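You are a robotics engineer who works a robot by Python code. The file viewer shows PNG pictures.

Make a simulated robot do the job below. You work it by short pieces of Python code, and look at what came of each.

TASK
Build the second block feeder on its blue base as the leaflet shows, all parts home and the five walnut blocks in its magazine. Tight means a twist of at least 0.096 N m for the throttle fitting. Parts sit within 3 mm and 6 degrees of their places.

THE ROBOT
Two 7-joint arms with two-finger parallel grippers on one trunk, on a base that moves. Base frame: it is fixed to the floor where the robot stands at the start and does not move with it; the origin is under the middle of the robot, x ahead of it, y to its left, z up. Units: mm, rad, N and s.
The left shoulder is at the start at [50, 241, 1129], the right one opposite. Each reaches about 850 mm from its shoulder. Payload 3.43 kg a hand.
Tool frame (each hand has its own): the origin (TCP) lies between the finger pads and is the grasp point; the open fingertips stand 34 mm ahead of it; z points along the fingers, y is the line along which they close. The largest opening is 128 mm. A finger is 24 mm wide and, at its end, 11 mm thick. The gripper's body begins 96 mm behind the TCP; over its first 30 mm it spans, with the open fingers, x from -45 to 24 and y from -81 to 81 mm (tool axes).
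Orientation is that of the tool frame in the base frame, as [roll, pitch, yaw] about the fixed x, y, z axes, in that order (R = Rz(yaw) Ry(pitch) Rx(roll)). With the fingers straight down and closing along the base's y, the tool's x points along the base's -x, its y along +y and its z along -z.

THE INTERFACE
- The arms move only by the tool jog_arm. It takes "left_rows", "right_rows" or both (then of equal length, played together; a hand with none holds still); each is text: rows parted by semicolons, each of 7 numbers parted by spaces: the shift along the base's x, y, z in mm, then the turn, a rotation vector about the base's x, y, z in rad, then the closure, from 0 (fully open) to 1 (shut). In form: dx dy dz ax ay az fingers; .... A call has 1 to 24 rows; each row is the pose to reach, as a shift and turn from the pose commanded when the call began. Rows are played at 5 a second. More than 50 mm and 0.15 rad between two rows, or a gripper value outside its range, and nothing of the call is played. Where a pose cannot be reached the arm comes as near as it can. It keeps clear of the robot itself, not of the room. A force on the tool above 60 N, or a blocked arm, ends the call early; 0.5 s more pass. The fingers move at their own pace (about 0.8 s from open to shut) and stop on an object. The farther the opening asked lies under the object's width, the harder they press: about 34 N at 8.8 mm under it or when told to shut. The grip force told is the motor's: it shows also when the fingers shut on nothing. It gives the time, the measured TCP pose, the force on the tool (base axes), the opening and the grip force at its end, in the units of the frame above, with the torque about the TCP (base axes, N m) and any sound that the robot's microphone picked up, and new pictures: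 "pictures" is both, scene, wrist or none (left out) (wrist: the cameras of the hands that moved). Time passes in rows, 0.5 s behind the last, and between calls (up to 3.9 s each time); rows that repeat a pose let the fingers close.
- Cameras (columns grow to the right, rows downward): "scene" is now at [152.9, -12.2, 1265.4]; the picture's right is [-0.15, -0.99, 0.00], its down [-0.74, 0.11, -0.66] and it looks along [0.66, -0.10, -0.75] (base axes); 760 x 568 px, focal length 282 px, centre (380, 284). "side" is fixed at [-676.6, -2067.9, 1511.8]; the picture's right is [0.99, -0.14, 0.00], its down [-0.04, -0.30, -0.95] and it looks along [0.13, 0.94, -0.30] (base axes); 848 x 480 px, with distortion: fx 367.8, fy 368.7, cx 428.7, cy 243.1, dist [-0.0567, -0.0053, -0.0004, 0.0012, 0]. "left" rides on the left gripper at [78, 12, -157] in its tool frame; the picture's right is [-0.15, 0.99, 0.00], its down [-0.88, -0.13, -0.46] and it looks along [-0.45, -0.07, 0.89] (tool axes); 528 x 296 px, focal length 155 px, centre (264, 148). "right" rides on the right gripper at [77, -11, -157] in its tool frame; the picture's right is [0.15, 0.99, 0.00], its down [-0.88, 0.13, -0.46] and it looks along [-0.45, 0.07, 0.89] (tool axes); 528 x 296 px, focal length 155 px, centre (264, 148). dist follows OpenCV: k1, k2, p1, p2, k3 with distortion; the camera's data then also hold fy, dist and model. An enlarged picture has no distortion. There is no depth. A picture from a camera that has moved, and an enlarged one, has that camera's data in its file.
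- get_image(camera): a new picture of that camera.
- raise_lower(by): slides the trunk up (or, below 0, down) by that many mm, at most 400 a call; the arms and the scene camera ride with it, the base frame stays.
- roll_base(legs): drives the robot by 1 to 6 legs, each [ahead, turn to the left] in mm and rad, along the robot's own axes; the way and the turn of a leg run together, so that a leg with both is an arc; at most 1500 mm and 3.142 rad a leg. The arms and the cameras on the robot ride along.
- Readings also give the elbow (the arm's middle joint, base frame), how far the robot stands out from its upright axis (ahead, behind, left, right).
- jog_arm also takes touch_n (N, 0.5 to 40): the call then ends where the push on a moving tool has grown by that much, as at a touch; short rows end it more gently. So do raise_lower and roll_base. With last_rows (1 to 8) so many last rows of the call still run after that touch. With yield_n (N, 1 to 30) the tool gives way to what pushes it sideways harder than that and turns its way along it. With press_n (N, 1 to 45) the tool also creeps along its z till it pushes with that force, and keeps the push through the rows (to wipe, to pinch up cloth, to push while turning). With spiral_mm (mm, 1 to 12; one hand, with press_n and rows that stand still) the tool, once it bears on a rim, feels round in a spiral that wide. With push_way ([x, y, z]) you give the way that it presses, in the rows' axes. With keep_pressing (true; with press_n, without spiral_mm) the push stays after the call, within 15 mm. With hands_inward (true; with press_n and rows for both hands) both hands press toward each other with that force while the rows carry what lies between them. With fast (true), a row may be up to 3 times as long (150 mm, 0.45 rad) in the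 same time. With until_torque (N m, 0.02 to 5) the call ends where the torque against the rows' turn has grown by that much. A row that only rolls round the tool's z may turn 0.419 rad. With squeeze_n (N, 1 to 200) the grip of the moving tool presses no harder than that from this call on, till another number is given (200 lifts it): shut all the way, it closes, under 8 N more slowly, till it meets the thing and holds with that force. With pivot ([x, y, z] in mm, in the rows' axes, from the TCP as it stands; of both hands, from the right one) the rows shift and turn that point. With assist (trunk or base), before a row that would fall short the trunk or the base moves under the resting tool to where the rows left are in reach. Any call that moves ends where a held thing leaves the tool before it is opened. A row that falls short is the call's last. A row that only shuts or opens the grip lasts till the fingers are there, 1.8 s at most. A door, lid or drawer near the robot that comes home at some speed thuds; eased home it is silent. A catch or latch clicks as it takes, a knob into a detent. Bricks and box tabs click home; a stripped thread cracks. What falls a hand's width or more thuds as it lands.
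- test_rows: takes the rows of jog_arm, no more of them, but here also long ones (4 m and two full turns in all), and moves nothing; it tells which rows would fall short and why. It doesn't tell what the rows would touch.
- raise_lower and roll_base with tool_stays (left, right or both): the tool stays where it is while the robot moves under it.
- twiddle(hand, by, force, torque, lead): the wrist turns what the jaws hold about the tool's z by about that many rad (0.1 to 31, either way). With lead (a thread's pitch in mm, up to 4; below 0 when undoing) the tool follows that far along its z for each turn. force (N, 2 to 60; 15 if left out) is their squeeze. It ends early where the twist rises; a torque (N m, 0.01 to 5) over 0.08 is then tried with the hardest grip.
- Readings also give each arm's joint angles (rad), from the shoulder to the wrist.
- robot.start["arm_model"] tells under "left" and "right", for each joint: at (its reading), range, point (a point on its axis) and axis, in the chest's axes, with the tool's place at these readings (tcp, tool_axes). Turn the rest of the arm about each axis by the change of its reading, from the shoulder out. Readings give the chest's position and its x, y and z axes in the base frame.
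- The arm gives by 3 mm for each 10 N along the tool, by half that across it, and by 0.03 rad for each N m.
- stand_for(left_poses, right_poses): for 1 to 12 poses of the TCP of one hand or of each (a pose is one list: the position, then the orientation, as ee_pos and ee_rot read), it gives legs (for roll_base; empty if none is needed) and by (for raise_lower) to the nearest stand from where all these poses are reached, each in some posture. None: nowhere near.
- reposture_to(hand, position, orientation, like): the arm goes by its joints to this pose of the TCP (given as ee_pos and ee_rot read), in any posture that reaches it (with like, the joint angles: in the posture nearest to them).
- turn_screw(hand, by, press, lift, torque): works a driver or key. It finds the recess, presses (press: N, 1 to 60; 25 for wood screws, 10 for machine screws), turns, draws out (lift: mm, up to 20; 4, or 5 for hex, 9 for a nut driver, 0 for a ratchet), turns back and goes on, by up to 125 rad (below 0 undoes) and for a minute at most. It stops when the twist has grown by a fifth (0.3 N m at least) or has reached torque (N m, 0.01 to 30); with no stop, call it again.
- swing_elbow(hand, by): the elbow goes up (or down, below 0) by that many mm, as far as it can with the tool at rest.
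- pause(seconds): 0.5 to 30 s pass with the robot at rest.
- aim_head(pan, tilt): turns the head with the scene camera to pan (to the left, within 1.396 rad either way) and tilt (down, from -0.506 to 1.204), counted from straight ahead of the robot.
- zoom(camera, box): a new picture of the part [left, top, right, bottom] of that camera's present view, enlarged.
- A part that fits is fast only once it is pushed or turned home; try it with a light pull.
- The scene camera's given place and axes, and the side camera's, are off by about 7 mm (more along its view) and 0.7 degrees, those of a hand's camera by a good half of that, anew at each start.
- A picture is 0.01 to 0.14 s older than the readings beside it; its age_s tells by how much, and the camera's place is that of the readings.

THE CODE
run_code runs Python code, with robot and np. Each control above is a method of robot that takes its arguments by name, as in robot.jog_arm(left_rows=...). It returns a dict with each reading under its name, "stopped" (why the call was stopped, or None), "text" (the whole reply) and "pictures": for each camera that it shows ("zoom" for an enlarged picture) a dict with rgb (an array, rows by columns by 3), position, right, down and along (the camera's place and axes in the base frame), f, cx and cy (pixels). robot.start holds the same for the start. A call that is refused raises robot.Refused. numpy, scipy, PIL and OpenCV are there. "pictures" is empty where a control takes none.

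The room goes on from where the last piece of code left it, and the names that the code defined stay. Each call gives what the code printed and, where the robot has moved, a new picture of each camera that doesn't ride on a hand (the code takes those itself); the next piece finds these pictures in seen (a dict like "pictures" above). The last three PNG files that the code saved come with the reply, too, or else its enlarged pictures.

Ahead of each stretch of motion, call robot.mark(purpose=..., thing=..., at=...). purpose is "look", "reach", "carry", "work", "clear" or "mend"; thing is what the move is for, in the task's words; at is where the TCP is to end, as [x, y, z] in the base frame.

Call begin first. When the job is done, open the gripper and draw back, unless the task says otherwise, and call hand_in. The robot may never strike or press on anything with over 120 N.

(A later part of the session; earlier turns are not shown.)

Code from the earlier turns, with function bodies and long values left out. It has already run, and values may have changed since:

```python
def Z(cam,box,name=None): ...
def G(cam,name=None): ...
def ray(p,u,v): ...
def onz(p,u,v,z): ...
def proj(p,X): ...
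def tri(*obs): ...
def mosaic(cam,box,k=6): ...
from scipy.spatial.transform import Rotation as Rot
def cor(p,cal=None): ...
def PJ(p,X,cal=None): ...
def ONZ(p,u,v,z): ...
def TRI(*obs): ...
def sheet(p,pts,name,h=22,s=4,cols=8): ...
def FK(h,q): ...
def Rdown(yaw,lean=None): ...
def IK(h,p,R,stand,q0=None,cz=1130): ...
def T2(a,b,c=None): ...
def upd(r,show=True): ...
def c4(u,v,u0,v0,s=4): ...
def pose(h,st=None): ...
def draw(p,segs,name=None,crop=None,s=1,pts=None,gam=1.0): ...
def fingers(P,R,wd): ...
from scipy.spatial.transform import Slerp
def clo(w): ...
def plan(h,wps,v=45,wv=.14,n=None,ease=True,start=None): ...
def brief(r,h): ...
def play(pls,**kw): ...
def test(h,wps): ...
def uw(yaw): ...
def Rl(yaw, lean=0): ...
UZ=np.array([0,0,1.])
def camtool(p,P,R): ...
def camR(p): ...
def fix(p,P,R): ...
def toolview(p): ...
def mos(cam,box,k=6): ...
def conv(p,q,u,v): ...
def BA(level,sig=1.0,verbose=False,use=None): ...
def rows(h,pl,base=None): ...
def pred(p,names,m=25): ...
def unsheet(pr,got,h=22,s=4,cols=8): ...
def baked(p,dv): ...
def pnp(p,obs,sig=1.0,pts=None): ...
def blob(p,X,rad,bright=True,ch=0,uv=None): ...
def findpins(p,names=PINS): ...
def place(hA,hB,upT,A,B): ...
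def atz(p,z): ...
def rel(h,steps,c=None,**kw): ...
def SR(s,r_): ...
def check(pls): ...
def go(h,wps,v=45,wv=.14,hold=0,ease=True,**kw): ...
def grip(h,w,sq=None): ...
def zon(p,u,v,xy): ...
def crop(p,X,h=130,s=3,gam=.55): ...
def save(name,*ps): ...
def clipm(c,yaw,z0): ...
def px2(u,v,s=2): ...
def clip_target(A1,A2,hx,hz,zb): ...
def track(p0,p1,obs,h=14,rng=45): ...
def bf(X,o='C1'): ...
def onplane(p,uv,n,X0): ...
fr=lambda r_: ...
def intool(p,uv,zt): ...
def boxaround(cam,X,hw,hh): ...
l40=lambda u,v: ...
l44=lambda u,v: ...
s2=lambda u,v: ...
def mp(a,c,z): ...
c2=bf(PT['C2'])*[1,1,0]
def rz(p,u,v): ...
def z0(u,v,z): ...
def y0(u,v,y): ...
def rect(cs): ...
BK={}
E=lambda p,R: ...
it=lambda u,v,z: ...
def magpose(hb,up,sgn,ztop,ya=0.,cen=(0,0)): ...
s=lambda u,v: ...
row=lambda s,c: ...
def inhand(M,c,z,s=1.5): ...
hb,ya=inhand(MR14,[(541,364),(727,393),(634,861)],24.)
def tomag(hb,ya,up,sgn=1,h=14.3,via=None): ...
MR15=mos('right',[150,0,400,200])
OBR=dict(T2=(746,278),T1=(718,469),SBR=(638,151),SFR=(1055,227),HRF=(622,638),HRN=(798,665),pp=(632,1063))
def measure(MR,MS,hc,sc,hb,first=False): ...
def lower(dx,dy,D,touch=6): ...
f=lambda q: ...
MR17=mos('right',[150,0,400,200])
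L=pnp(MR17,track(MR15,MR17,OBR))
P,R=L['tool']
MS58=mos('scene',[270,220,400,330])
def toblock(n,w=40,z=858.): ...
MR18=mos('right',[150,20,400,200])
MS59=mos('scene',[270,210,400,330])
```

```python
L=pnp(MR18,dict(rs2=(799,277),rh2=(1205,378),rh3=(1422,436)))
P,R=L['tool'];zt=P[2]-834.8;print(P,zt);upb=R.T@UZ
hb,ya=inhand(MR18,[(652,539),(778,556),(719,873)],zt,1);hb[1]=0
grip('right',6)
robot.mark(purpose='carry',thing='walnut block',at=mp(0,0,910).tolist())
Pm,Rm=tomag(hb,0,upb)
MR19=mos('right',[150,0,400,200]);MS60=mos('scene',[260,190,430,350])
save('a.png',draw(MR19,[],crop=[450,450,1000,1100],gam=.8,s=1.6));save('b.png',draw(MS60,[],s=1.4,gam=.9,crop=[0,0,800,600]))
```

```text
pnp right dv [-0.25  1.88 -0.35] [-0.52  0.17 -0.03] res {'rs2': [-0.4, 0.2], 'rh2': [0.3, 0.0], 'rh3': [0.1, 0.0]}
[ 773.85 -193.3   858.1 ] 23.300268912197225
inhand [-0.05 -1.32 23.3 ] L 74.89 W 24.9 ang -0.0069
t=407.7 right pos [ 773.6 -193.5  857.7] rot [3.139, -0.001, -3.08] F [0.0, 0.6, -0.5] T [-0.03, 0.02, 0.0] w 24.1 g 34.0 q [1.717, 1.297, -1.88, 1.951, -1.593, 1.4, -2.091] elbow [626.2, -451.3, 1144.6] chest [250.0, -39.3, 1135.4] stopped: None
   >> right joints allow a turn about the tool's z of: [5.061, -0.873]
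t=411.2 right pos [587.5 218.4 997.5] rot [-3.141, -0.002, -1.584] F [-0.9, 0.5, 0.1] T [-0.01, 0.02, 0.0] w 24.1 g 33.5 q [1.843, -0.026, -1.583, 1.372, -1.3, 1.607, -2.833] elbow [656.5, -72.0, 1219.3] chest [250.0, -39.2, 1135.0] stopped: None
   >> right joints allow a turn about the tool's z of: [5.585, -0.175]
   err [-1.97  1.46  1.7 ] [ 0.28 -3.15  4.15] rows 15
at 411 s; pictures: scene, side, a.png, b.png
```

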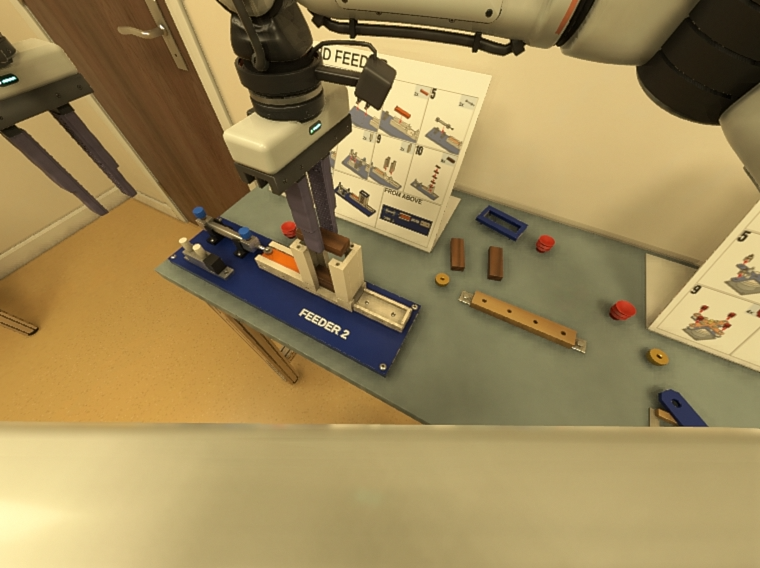

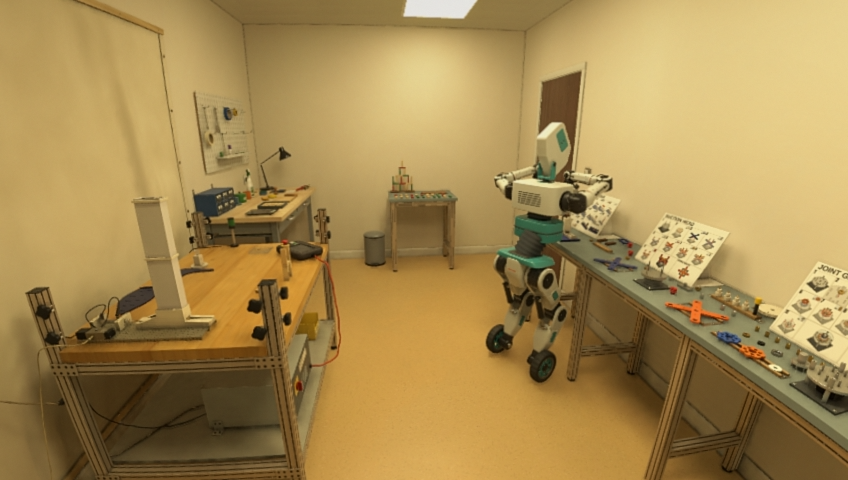

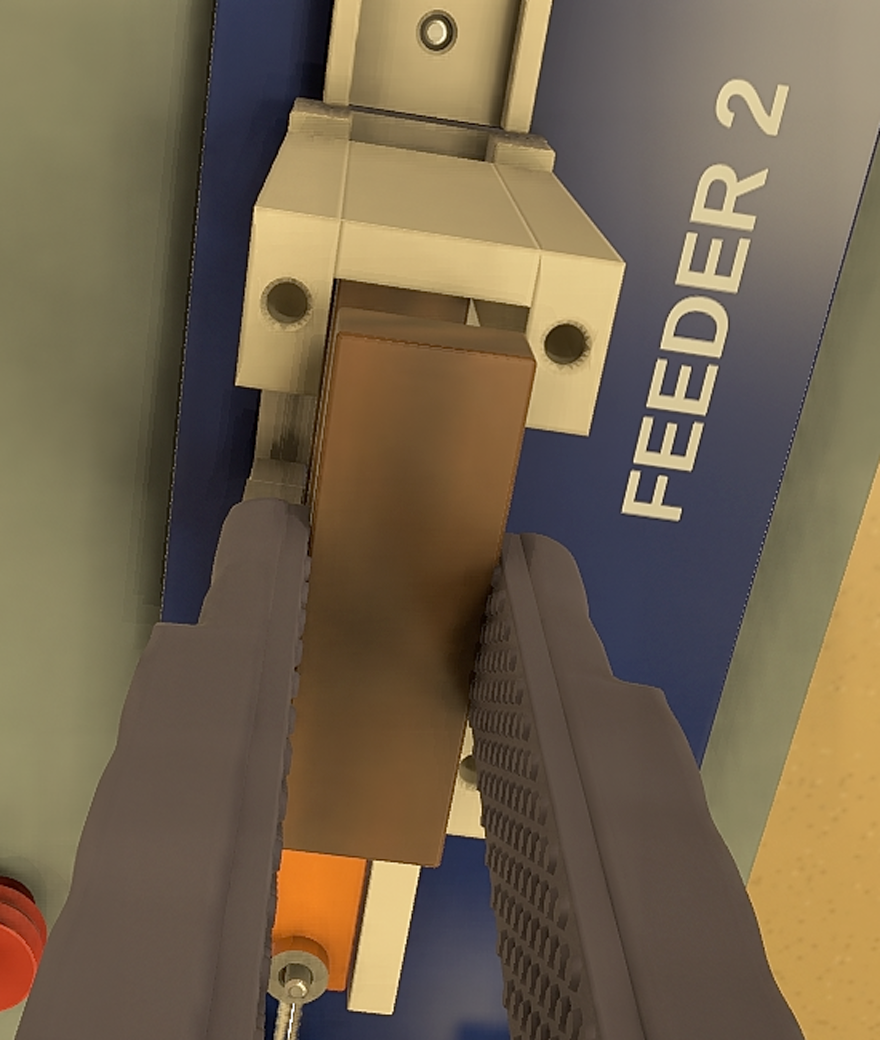

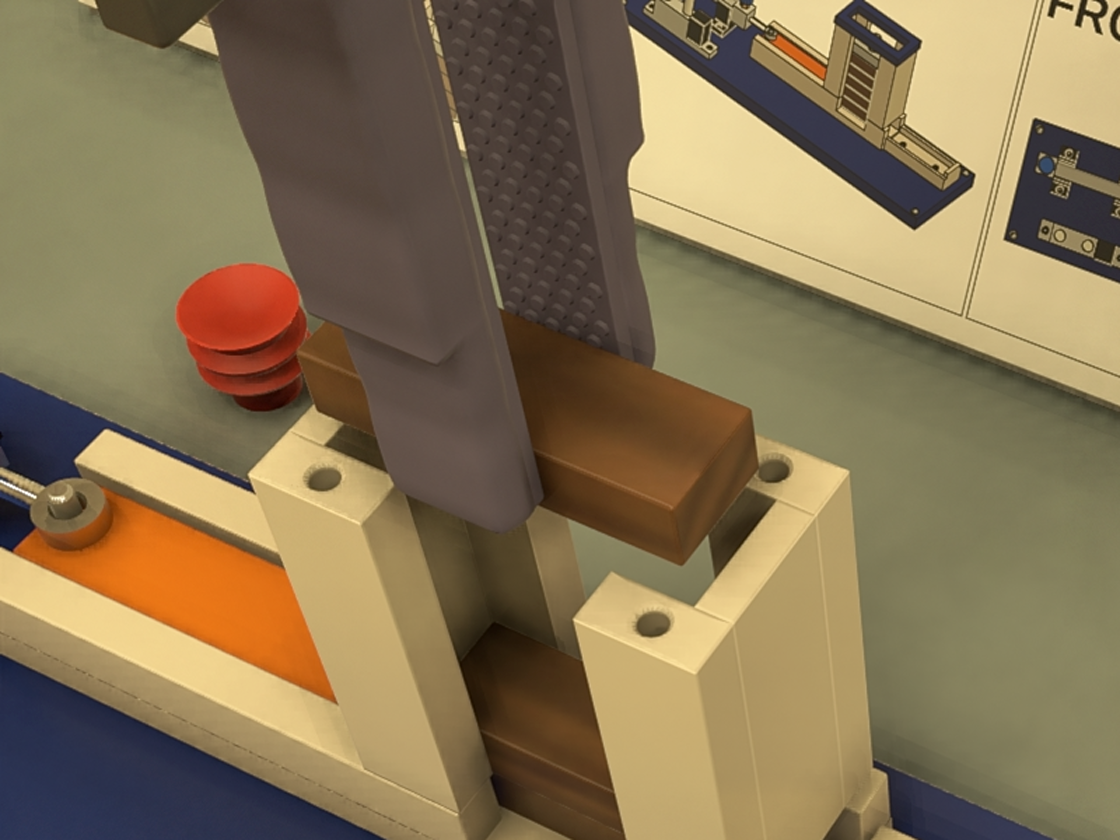

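```python
g=lambda q:(450+(q[0]+.5)/1.6-.5,450+(q[1]+.5)/1.6-.5)
cen,ch=measure(MR19,MS60,[g((338,335)),g((535,361)),g((440,866))],[(751,411),(673,511),(298,353)],hb)
def settle(cen,ch,h=14.3,k=.5,gap=2.5):
    bias=(cen-ch)*[.8,.5,1];e=ch+bias-[-.1,.1,0]
    dz=e[2]-h-951.2-gap
    rel('right',[(-k*e[1],-k*e[0],-dz*.6),(-k*e[1],-k*e[0],-dz)])
    M=mos('right',[150,0,400,200]);L=pnp(M,track(MR15,M,OBR));P,R=L['tool'];e=bf(P+R@hb)-c2+bias-[-.1,.1,0];print('now',e)
    save('a.png',draw(M,[],crop=[450,450,1000,1100],gam=.8,s=1.2));return e
e=settle(cen,ch)
```

```text
pnp right dv [-0.58  0.56 -2.07] [-1.05 -1.43 -0.31] res {'T2': [-0.4, 0.2], 'T1': [-0.5, -0.6], 'SBR': [0.9, -0.5], 'SFR': [-0.6, -0.2], 'HRF': [1.4, 0.3], 'HRN': [-0.6, -0.4], 'pp': [-0.6, 3.2]}
pnp scene dv [ 0.47  0.69 -0.85] [0.49 0.32 0.85] res {'T1': [0.7, 0.7], 'T2': [0.4, 1.1], 'SBR': [-0.0, -1.6], 'HLN': [0.1, -0.4], 'HRN': [-0.2, 0.2], 'HRF': [-0.4, 1.3], 'pp': [-0.3, -2.0]}
[-36.28  12.25 973.6 ] [0.3, 0.3]
[-36.75 -12.44 973.79] [0.3, 0.3]
[ 37.66 -13.02 974.92] [0.6, 0.6]
centre [  0.69  -0.38 974.26] by hand [  0.79  -0.21 976.53] slope -0.007860199062547679 turn [-0.97  3.92 -2.75]
t=411.9 right pos [589.8 215.  990.5] rot [3.141, 0.001, -1.586] F [-0.5, 0.2, 0.1] T [0.01, 0.01, 0.0] w 24.1 g 33.7 q [1.833, -0.017, -1.59, 1.388, -1.311, 1.595, -2.826] elbow [661.0, -73.1, 1215.8] chest [250.0, -39.3, 1135.0] stopped: None
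   >> right joints allow a turn about the tool's z of: [5.585, -0.175]
pnp right dv [ 0.26  2.07 -1.78] [-1.51 -1.45  0.02] res {'T2': [-0.3, 0.1], 'T1': [-0.7, -0.7], 'SBR': [0.8, -0.5], 'SFR': [-0.6, -0.1], 'HRF': [1.8, 0.4], 'HRN': [-0.3, -0.2], 'pp': [-0.9, 2.8]}
now [ -1.02   0.55 967.49]
at 412 s; pictures: scene, side, a.png
```

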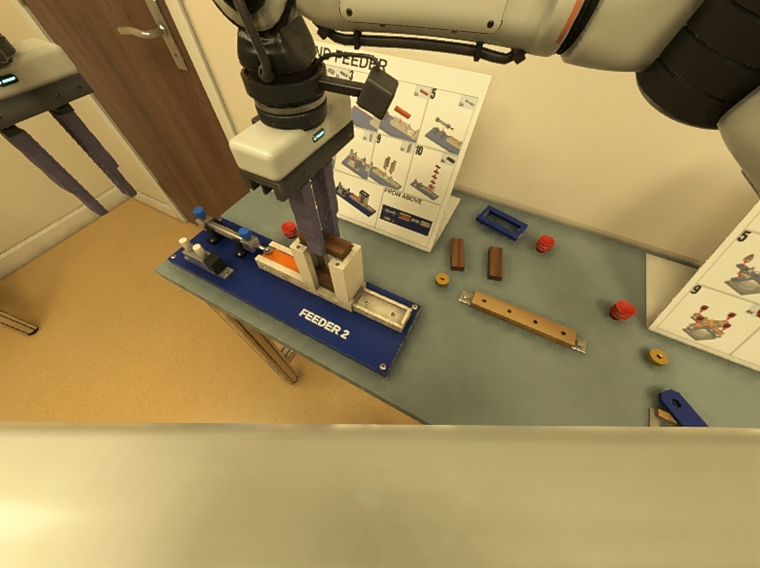

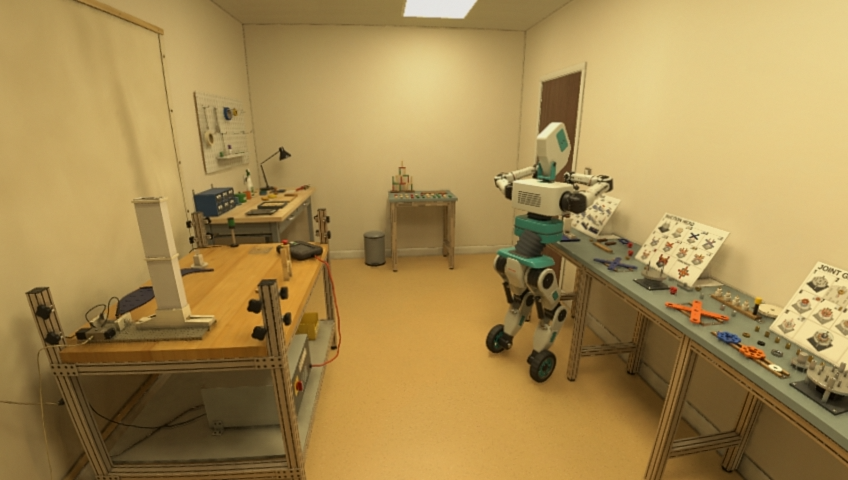

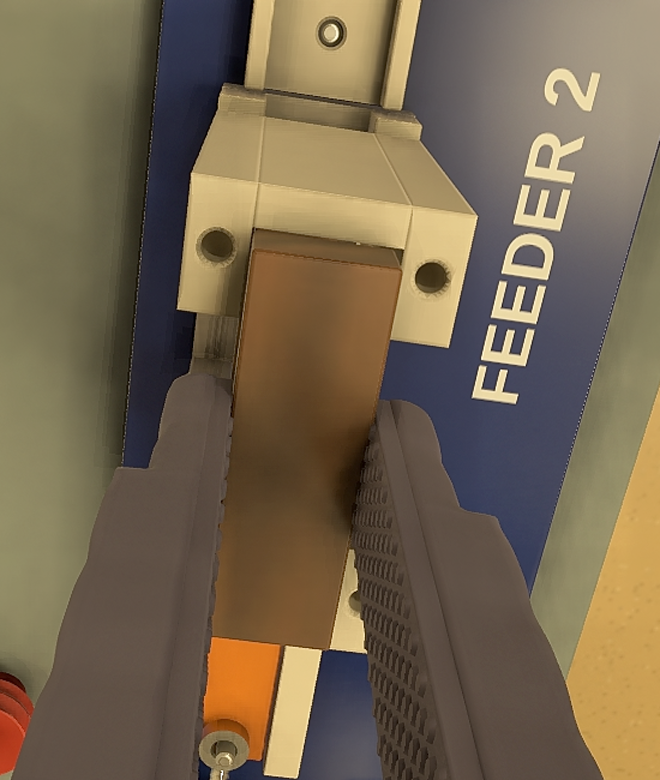

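```python
def lower(dx,dy,D,touch=6):
    zs_=[.3,2,4.5,8,14]+list(np.linspace(14,D-6,max(2,int(np.ceil((D-20)/11))+1))[1:])+[D-2.5,D+.5,D+3,D+5.5]
    z0=pose('right')[0][2]
    r=rel('right',[(dx,dy,-z) for z in zs_],touch_n=touch);w=z0-pose('right')[0][2];print('went',w,'expected',D);return abs(w-D)<3
ok=lower(-e[1],-e[0],e[2]-14.3-873.4)
if ok:
    toblock('b2',40)
    MR20=mos('right',[150,20,400,200]);save('a.png',draw(MR20,[],gam=.8,s=1))
MS61=mos('scene',[270,210,400,330]);save('b.png',draw(MS61,[],s=1.3,gam=.9))
```

```text
t=416.5 right pos [588.9 218.7 913.3] rot [3.141, 0.001, -1.586] F [-0.2, -0.7, 1.9] T [-0.03, 0.02, -0.01] w 24.1 g 33.7 q [1.707, -0.021, -1.686, 1.428, -1.419, 1.475, -2.8] elbow [666.2, -69.4, 1174.9] chest [250.0, -39.4, 1135.0] stopped: stopped in row 14 (right hand): the force on the tool changed by as much as was asked; the commanded pose now lies on the row's line, as far along as the tool got
   >> right joints allow a turn about the tool's z of: [5.934, -0.175] | stopped in row 14 (right hand): the force on the tool changed by as much as was asked; the commanded pose now lies on the row's line, as far along as the tool got
went 77.20000000000005 expected 79.79097052431325
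t=417.2 right pos [588.9 218.6 913.2] rot [3.141, 0.001, -1.586] F [-0.3, 0.2, 0.5] T [0.02, -0.04, -0.01] w 35.8 g 0.1 q [1.707, -0.021, -1.686, 1.429, -1.419, 1.477, -2.8] elbow [666.2, -69.4, 1174.9] chest [250.0, -39.3, 1135.0] stopped: None
   >> right joints allow a turn about the tool's z of: [5.934, -0.175]
t=420.8 right pos [791.2 -29.6 859.3] rot [-3.139, -0.001, -2.901] F [0.5, 0.2, -0.2] T [0.01, 0.01, -0.01] w 40.1 g 0.0 q [1.66, 0.777, -1.827, 1.663, -1.525, 1.374, -2.044] elbow [703.5, -311.2, 1153.3] chest [250.8, -39.6, 1136.5] stopped: None
   >> right joints allow a turn about the tool's z of: [5.061, -0.873]
   err [ 1.4  -3.43  1.3 ] [-2.76  0.35  0.14] rows 16
at 421 s; pictures: scene, side, a.png, b.png
```

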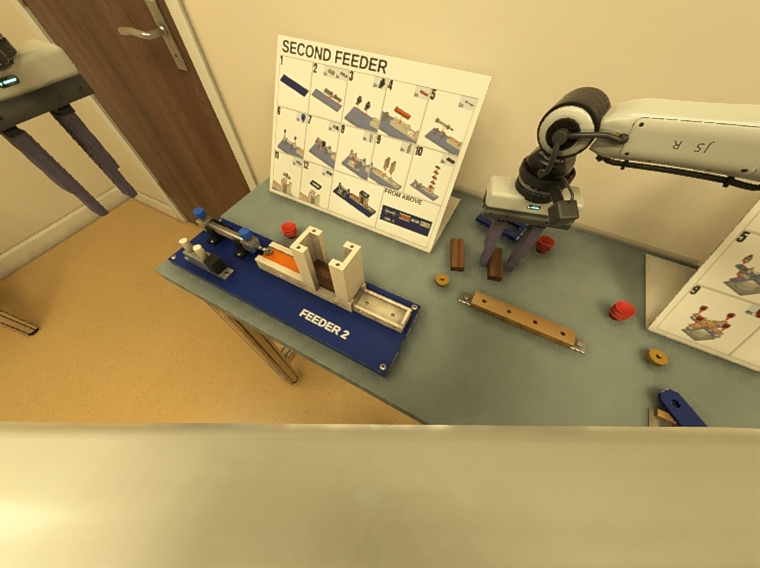

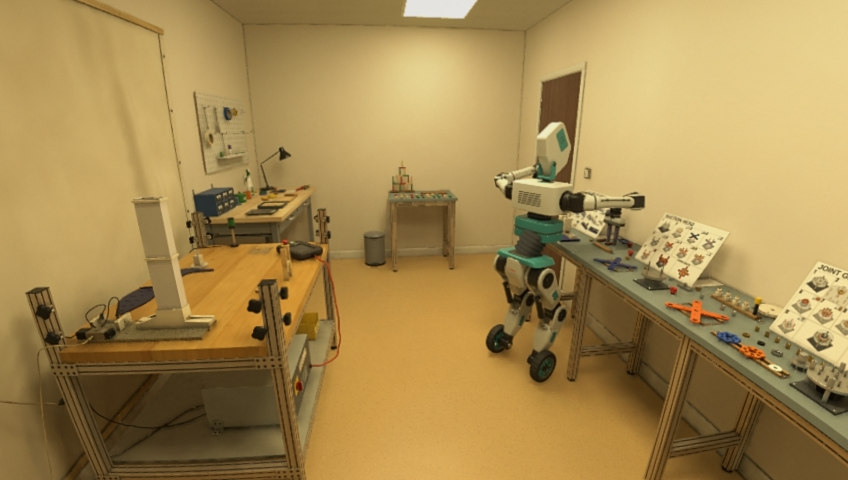

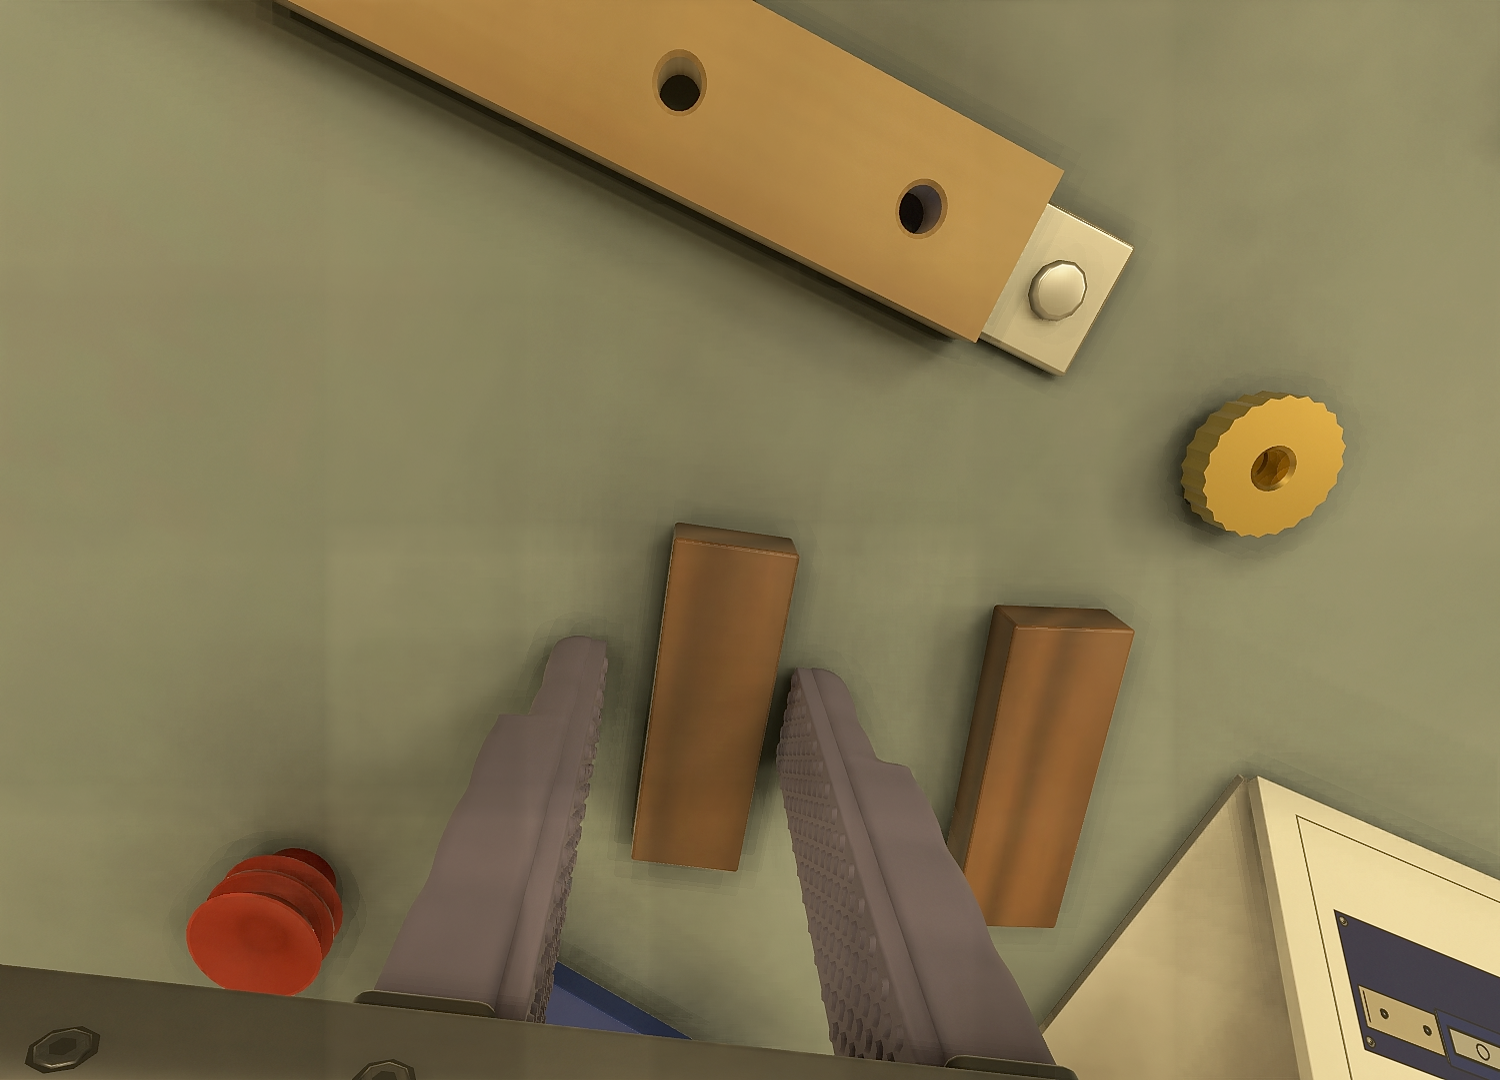

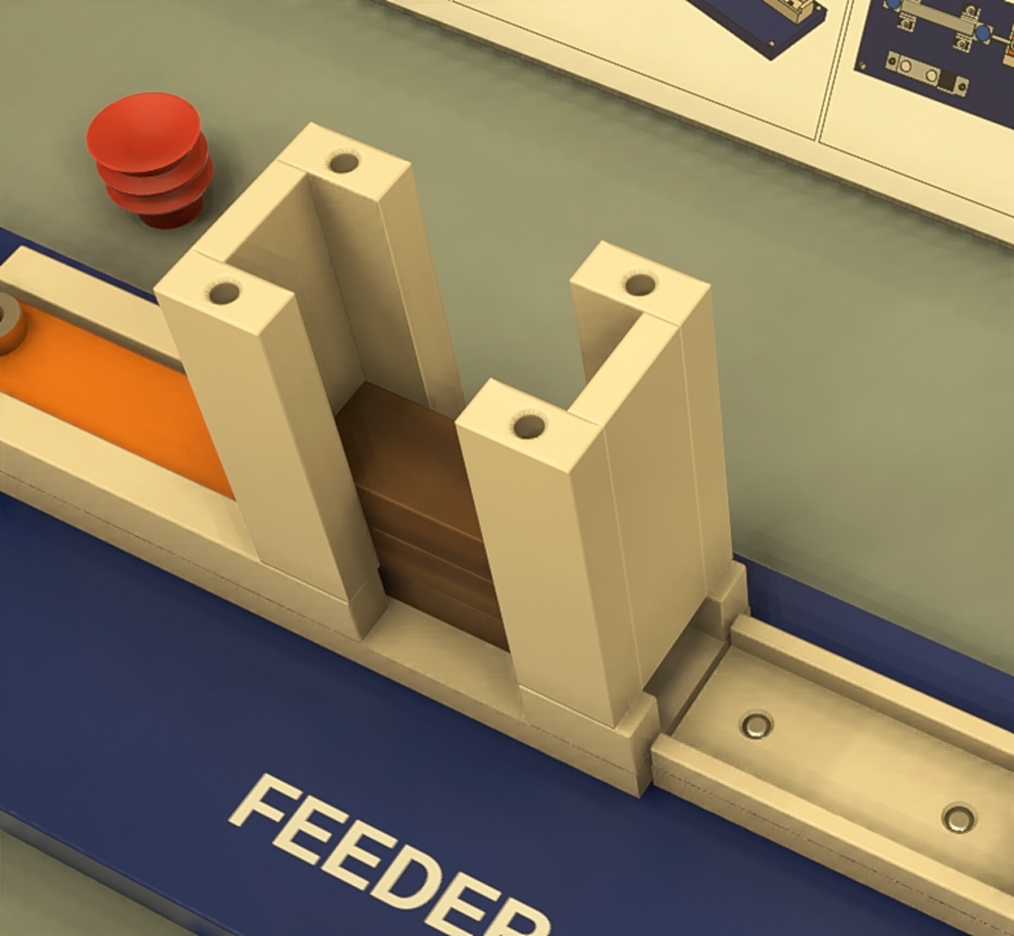

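```python
L=pnp(MR20,dict(rh3=(679,82),rh1=(921,208),nut=(1274,468)))
P,R=L['tool'];zt=P[2]-834.8;print(P,zt);upb=R.T@UZ
hb,ya=inhand(MR20,[(674,539),(798,555),(737,871)],zt,1)
rel('right',[tuple(R[:,1]*hb[1]*.7+[0,0,-1])]);zt-=1
grip('right',6)
M=mos('right',[200,70,330,190]);save('c.png',draw(M,[],gam=.7,s=1.))
hb=np.array([hb[0],0,zt])
robot.mark(purpose='carry',thing='walnut block',at=mp(0,0,926).tolist())
Pm,Rm=tomag(hb,0,upb)
MR21=mos('right',[150,0,400,200]);MS62=mos('scene',[260,190,430,350])
save('a.png',draw(MR21,[],crop=[450,450,1000,1100],gam=.8,s=1.6));save('b.png',draw(MS62,[],s=1.4,gam=.9,crop=[0,0,800,600]))
```

```text
pnp right dv [0.96 0.37 1.05] [-0.32  0.5  -0.26] res {'rh3': [-0.2, 1.5], 'rh1': [0.6, -1.8], 'nut': [-0.3, 0.2]}
[791.31 -28.41 858.27] 23.466042459208552
inhand [ 0.75  2.84 23.47] L 74.57 W 24.54 ang -0.0097
t=421.4 right pos [791.5 -25.5 857.5] rot [-3.139, -0.001, -2.901] F [0.2, -0.3, -1.4] T [-0.01, -0.01, -0.01] w 40.1 g 0.0 q [1.656, 0.77, -1.827, 1.662, -1.527, 1.372, -2.039] elbow [707.2, -306.7, 1154.6] chest [250.8, -39.5, 1136.5] stopped: None
   >> right joints allow a turn about the tool's z of: [5.061, -0.873]
t=422.2 right pos [791.4 -25.6 857.5] rot [-3.139, -0.001, -2.901] F [-0.6, -0.3, -0.3] T [0.01, 0.03, 0.0] w 23.9 g 33.5 q [1.656, 0.77, -1.827, 1.662, -1.527, 1.372, -2.039] elbow [707.2, -306.7, 1154.6] chest [250.8, -39.5, 1136.5] stopped: None
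   >> right joints allow a turn about the tool's z of: [5.061, -0.873]
t=425.3 right pos [586.5 218.7 995.6] rot [3.139, 0.003, -1.586] F [0.2, 0.0, 0.1] T [-0.02, 0.0, 0.02] w 23.9 g 34.2 q [1.838, -0.026, -1.58, 1.377, -1.304, 1.6, -2.824] elbow [657.2, -74.2, 1215.5] chest [250.4, -40.3, 1134.5] stopped: None
   >> right joints allow a turn about the tool's z of: [5.585, -0.175]
   err [-2.87  0.97  0.64] [4.73 4.99 2.14] rows 13
at 425 s; pictures: scene, side, c.png, a.png, b.png
```

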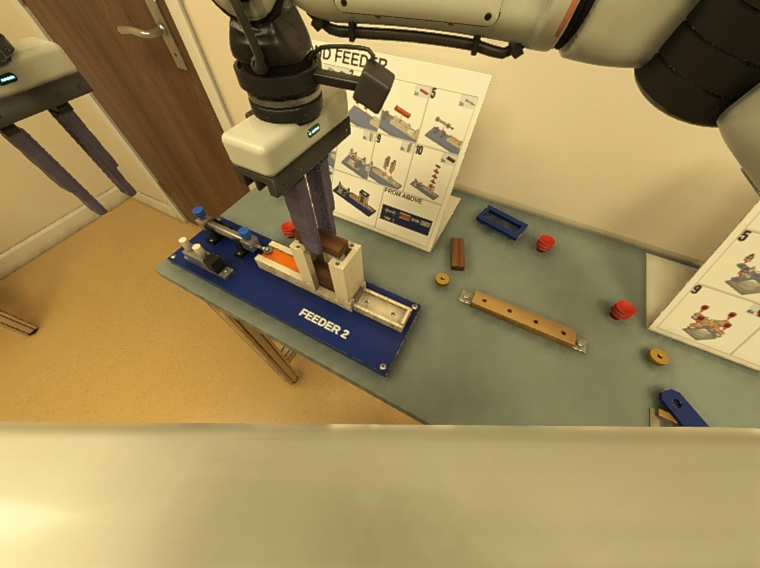

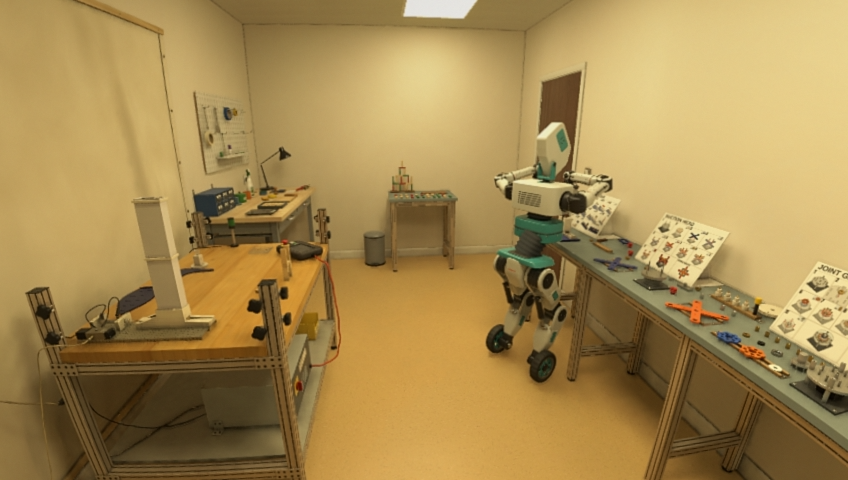

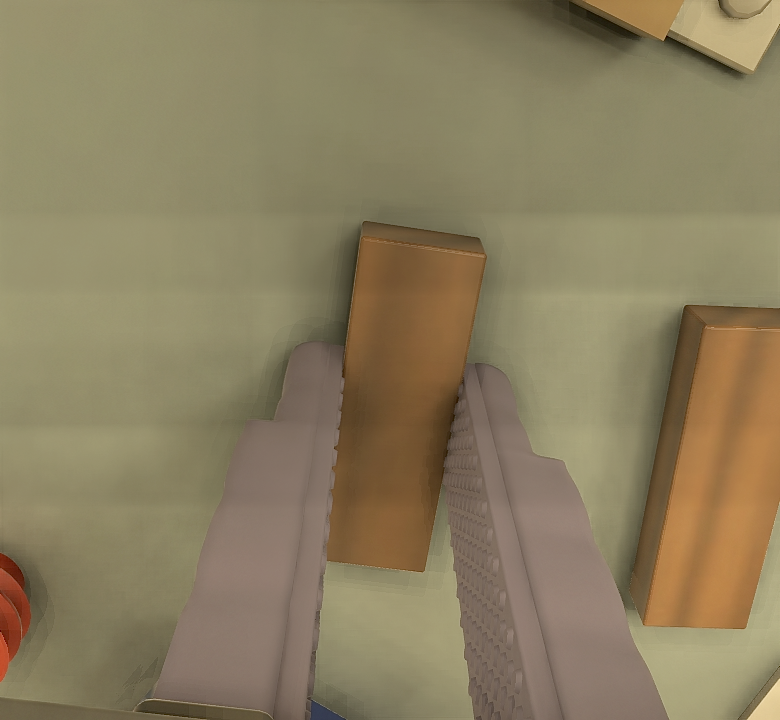

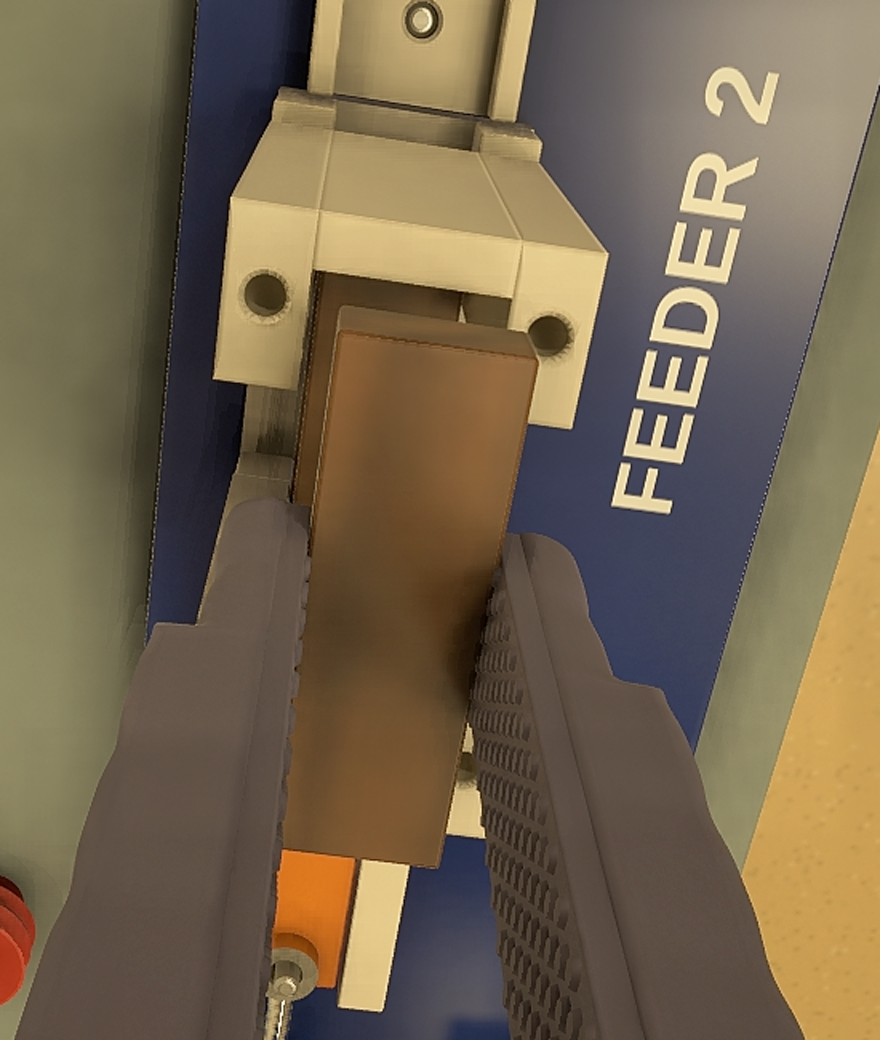

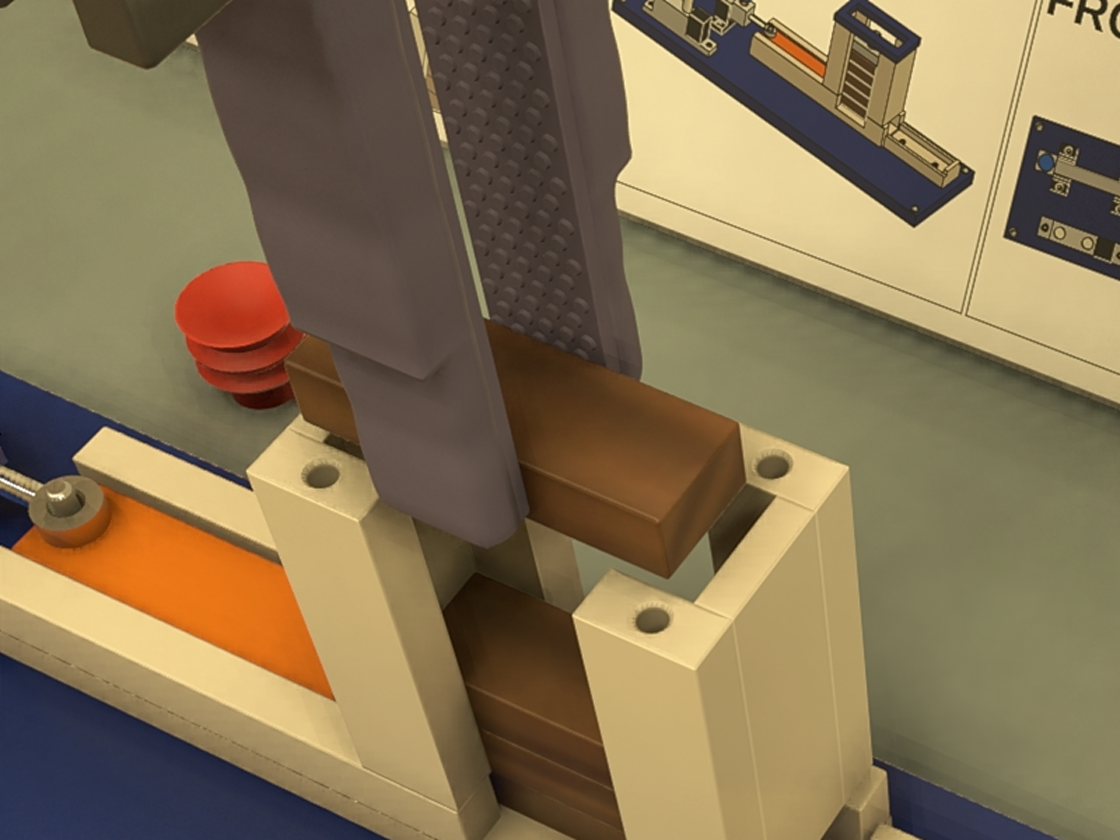

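```python
cen,ch=measure(MR21,MS62,[g((339,332)),g((538,360)),g((440,867))],[(740,423),(659,523),(285,362)],hb)
e=settle(cen,ch,k=.5)
```

```text
pnp right dv [ 0.57  1.1  -1.67] [-1.37 -1.68 -0.23] res {'T2': [-0.5, 0.3], 'T1': [-0.7, -0.7], 'SBR': [0.9, -0.6], 'SFR': [-0.8, -0.1], 'HRF': [2.1, 0.3], 'HRN': [-0.1, -0.3], 'pp': [-1.0, 3.0]}
pnp scene dv [ 0.46  0.76 -0.89] [0.64 0.38 0.86] res {'T1': [0.7, 0.6], 'T2': [0.4, 1.0], 'SBR': [0.1, -1.8], 'HLN': [0.2, -0.6], 'HRN': [-0.7, 0.6], 'HRF': [-0.2, 1.5], 'pp': [-0.3, -2.1]}
[-35.88   9.42 972.29] [0.3, 0.3]
[-36.04 -15.4  972.57] [0.3, 0.3]
[ 38.38 -15.57 973.82] [0.6, 0.6]
centre [  1.25  -3.08 973.06] by hand [  1.1   -2.93 975.07] slope -0.002266329970120867 turn [-5.67 -4.05 -0.91]
t=426.0 right pos [588.4 218.1 990.5] rot [3.141, -0.002, -1.586] F [-0.3, -0.3, 0.2] T [0.0, -0.01, -0.01] w 23.9 g 34.0 q [1.831, -0.03, -1.59, 1.372, -1.311, 1.6, -2.829] elbow [657.9, -73.0, 1211.0] chest [250.4, -40.3, 1134.5] stopped: None
   >> right joints allow a turn about the tool's z of: [5.76, -0.175]
pnp right dv [ 0.41  1.27 -1.91] [-0.95 -2.37 -0.63] res {'T2': [-0.5, 0.1], 'T1': [-0.8, -0.8], 'SBR': [0.6, -0.6], 'SFR': [-0.9, -0.1], 'HRF': [2.5, 0.6], 'HRN': [0.2, -0.2], 'pp': [-1.2, 2.2]}
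now [  0.71  -0.48 968.12]
at 426 s; pictures: scene, side, a.png
```

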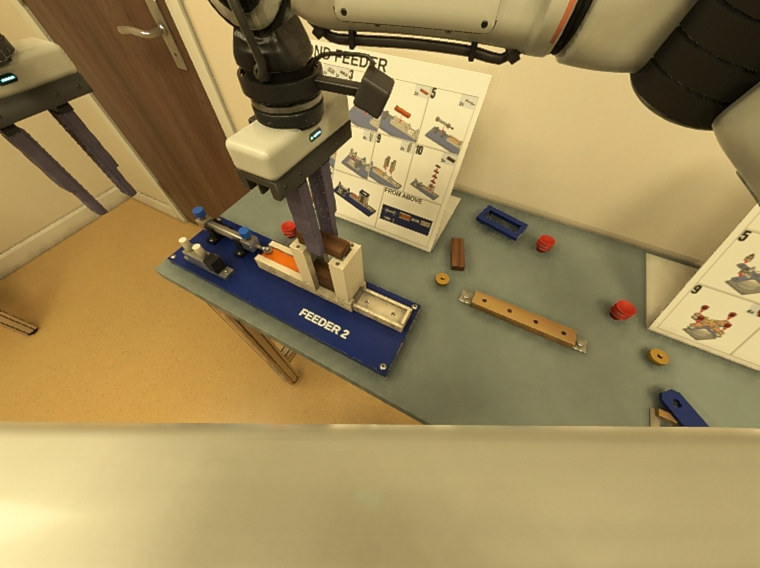

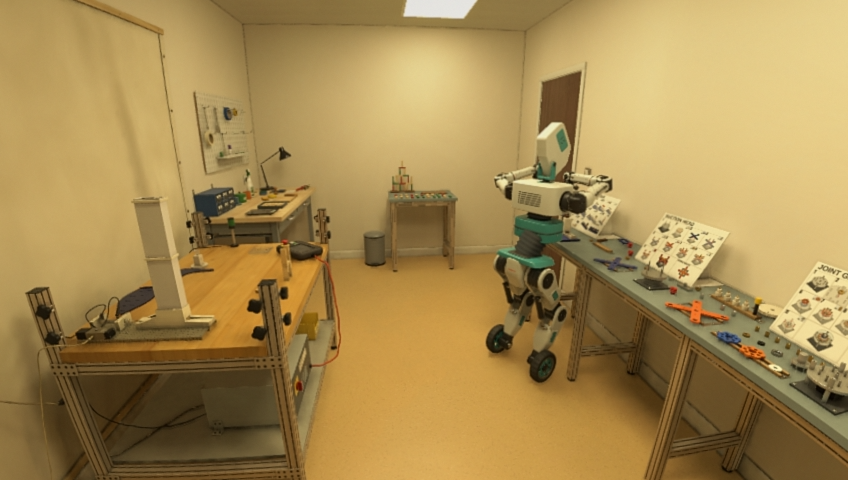

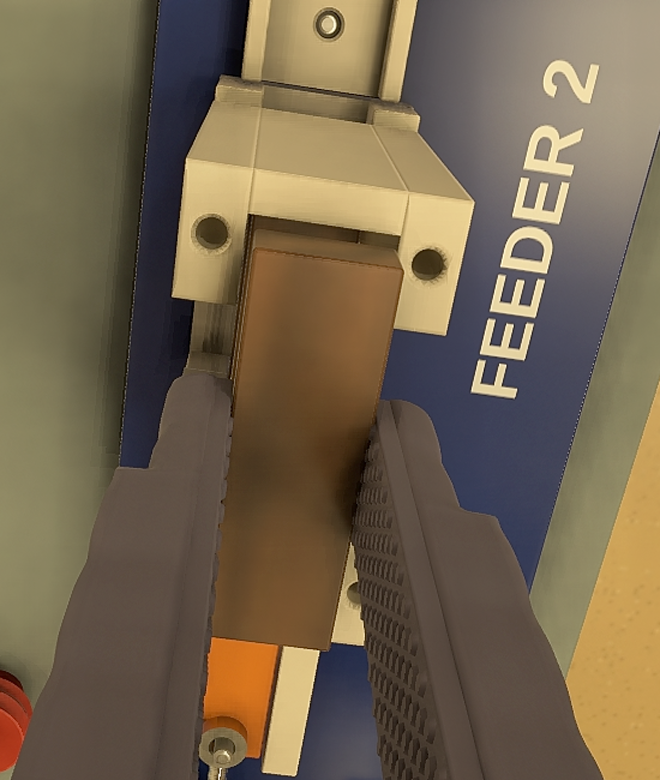

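```python
ok=lower(-e[1]*.6,-e[0]*.9,e[2]-14.3-889)
if ok:
    toblock('b1',38)
    MR22=mos('right',[150,20,400,200]);save('a.png',draw(MR22,[],gam=.8,s=1))
MS63=mos('scene',[270,210,400,330]);save('b.png',draw(MS63,[],s=1.3,gam=.9))
```

```text
t=430.1 right pos [588.8 216.8 927.6] rot [-3.14, -0.001, -1.588] F [0.8, -0.3, 2.7] T [0.01, -0.02, 0.0] w 23.9 g 33.9 q [1.73, -0.019, -1.665, 1.422, -1.4, 1.501, -2.803] elbow [665.9, -74.3, 1184.9] chest [250.3, -40.4, 1134.5] stopped: stopped in row 14 (right hand): the force on the tool changed by as much as was asked; the commanded pose now lies on the row's line, as far along as the tool got
   >> right joints allow a turn about the tool's z of: [6.109, -0.175] | stopped in row 14 (right hand): the force on the tool changed by as much as was asked; the commanded pose now lies on the row's line, as far along as the tool got
went 62.89999999999998 expected 64.82129085664576
t=430.9 right pos [589.8 215.  926.9] rot [3.141, -0.001, -1.588] F [0.0, -0.6, -0.2] T [0.01, 0.0, -0.01] w 35.7 g 0.2 q [1.728, -0.016, -1.667, 1.428, -1.401, 1.499, -2.801] elbow [668.8, -74.2, 1182.5] chest [250.4, -40.3, 1134.5] stopped: None
   >> right joints allow a turn about the tool's z of: [6.109, -0.175]
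t=434.3 right pos [778.5  49.3 857.9] rot [3.14, 0.002, -2.797] F [-0.3, 0.1, 0.8] T [0.0, -0.03, 0.01] w 36.9 g 0.0 q [1.662, 0.546, -1.82, 1.517, -1.478, 1.372, -2.072] elbow [715.3, -241.3, 1151.1] chest [250.7, -40.0, 1130.5] stopped: None
   >> right joints allow a turn about the tool's z of: [5.061, -0.873]
   err [ 0.55  1.9  -0.1 ] [ 2.17 -1.34 -0.26] rows 15
at 434 s; pictures: scene, side, a.png, b.png
```

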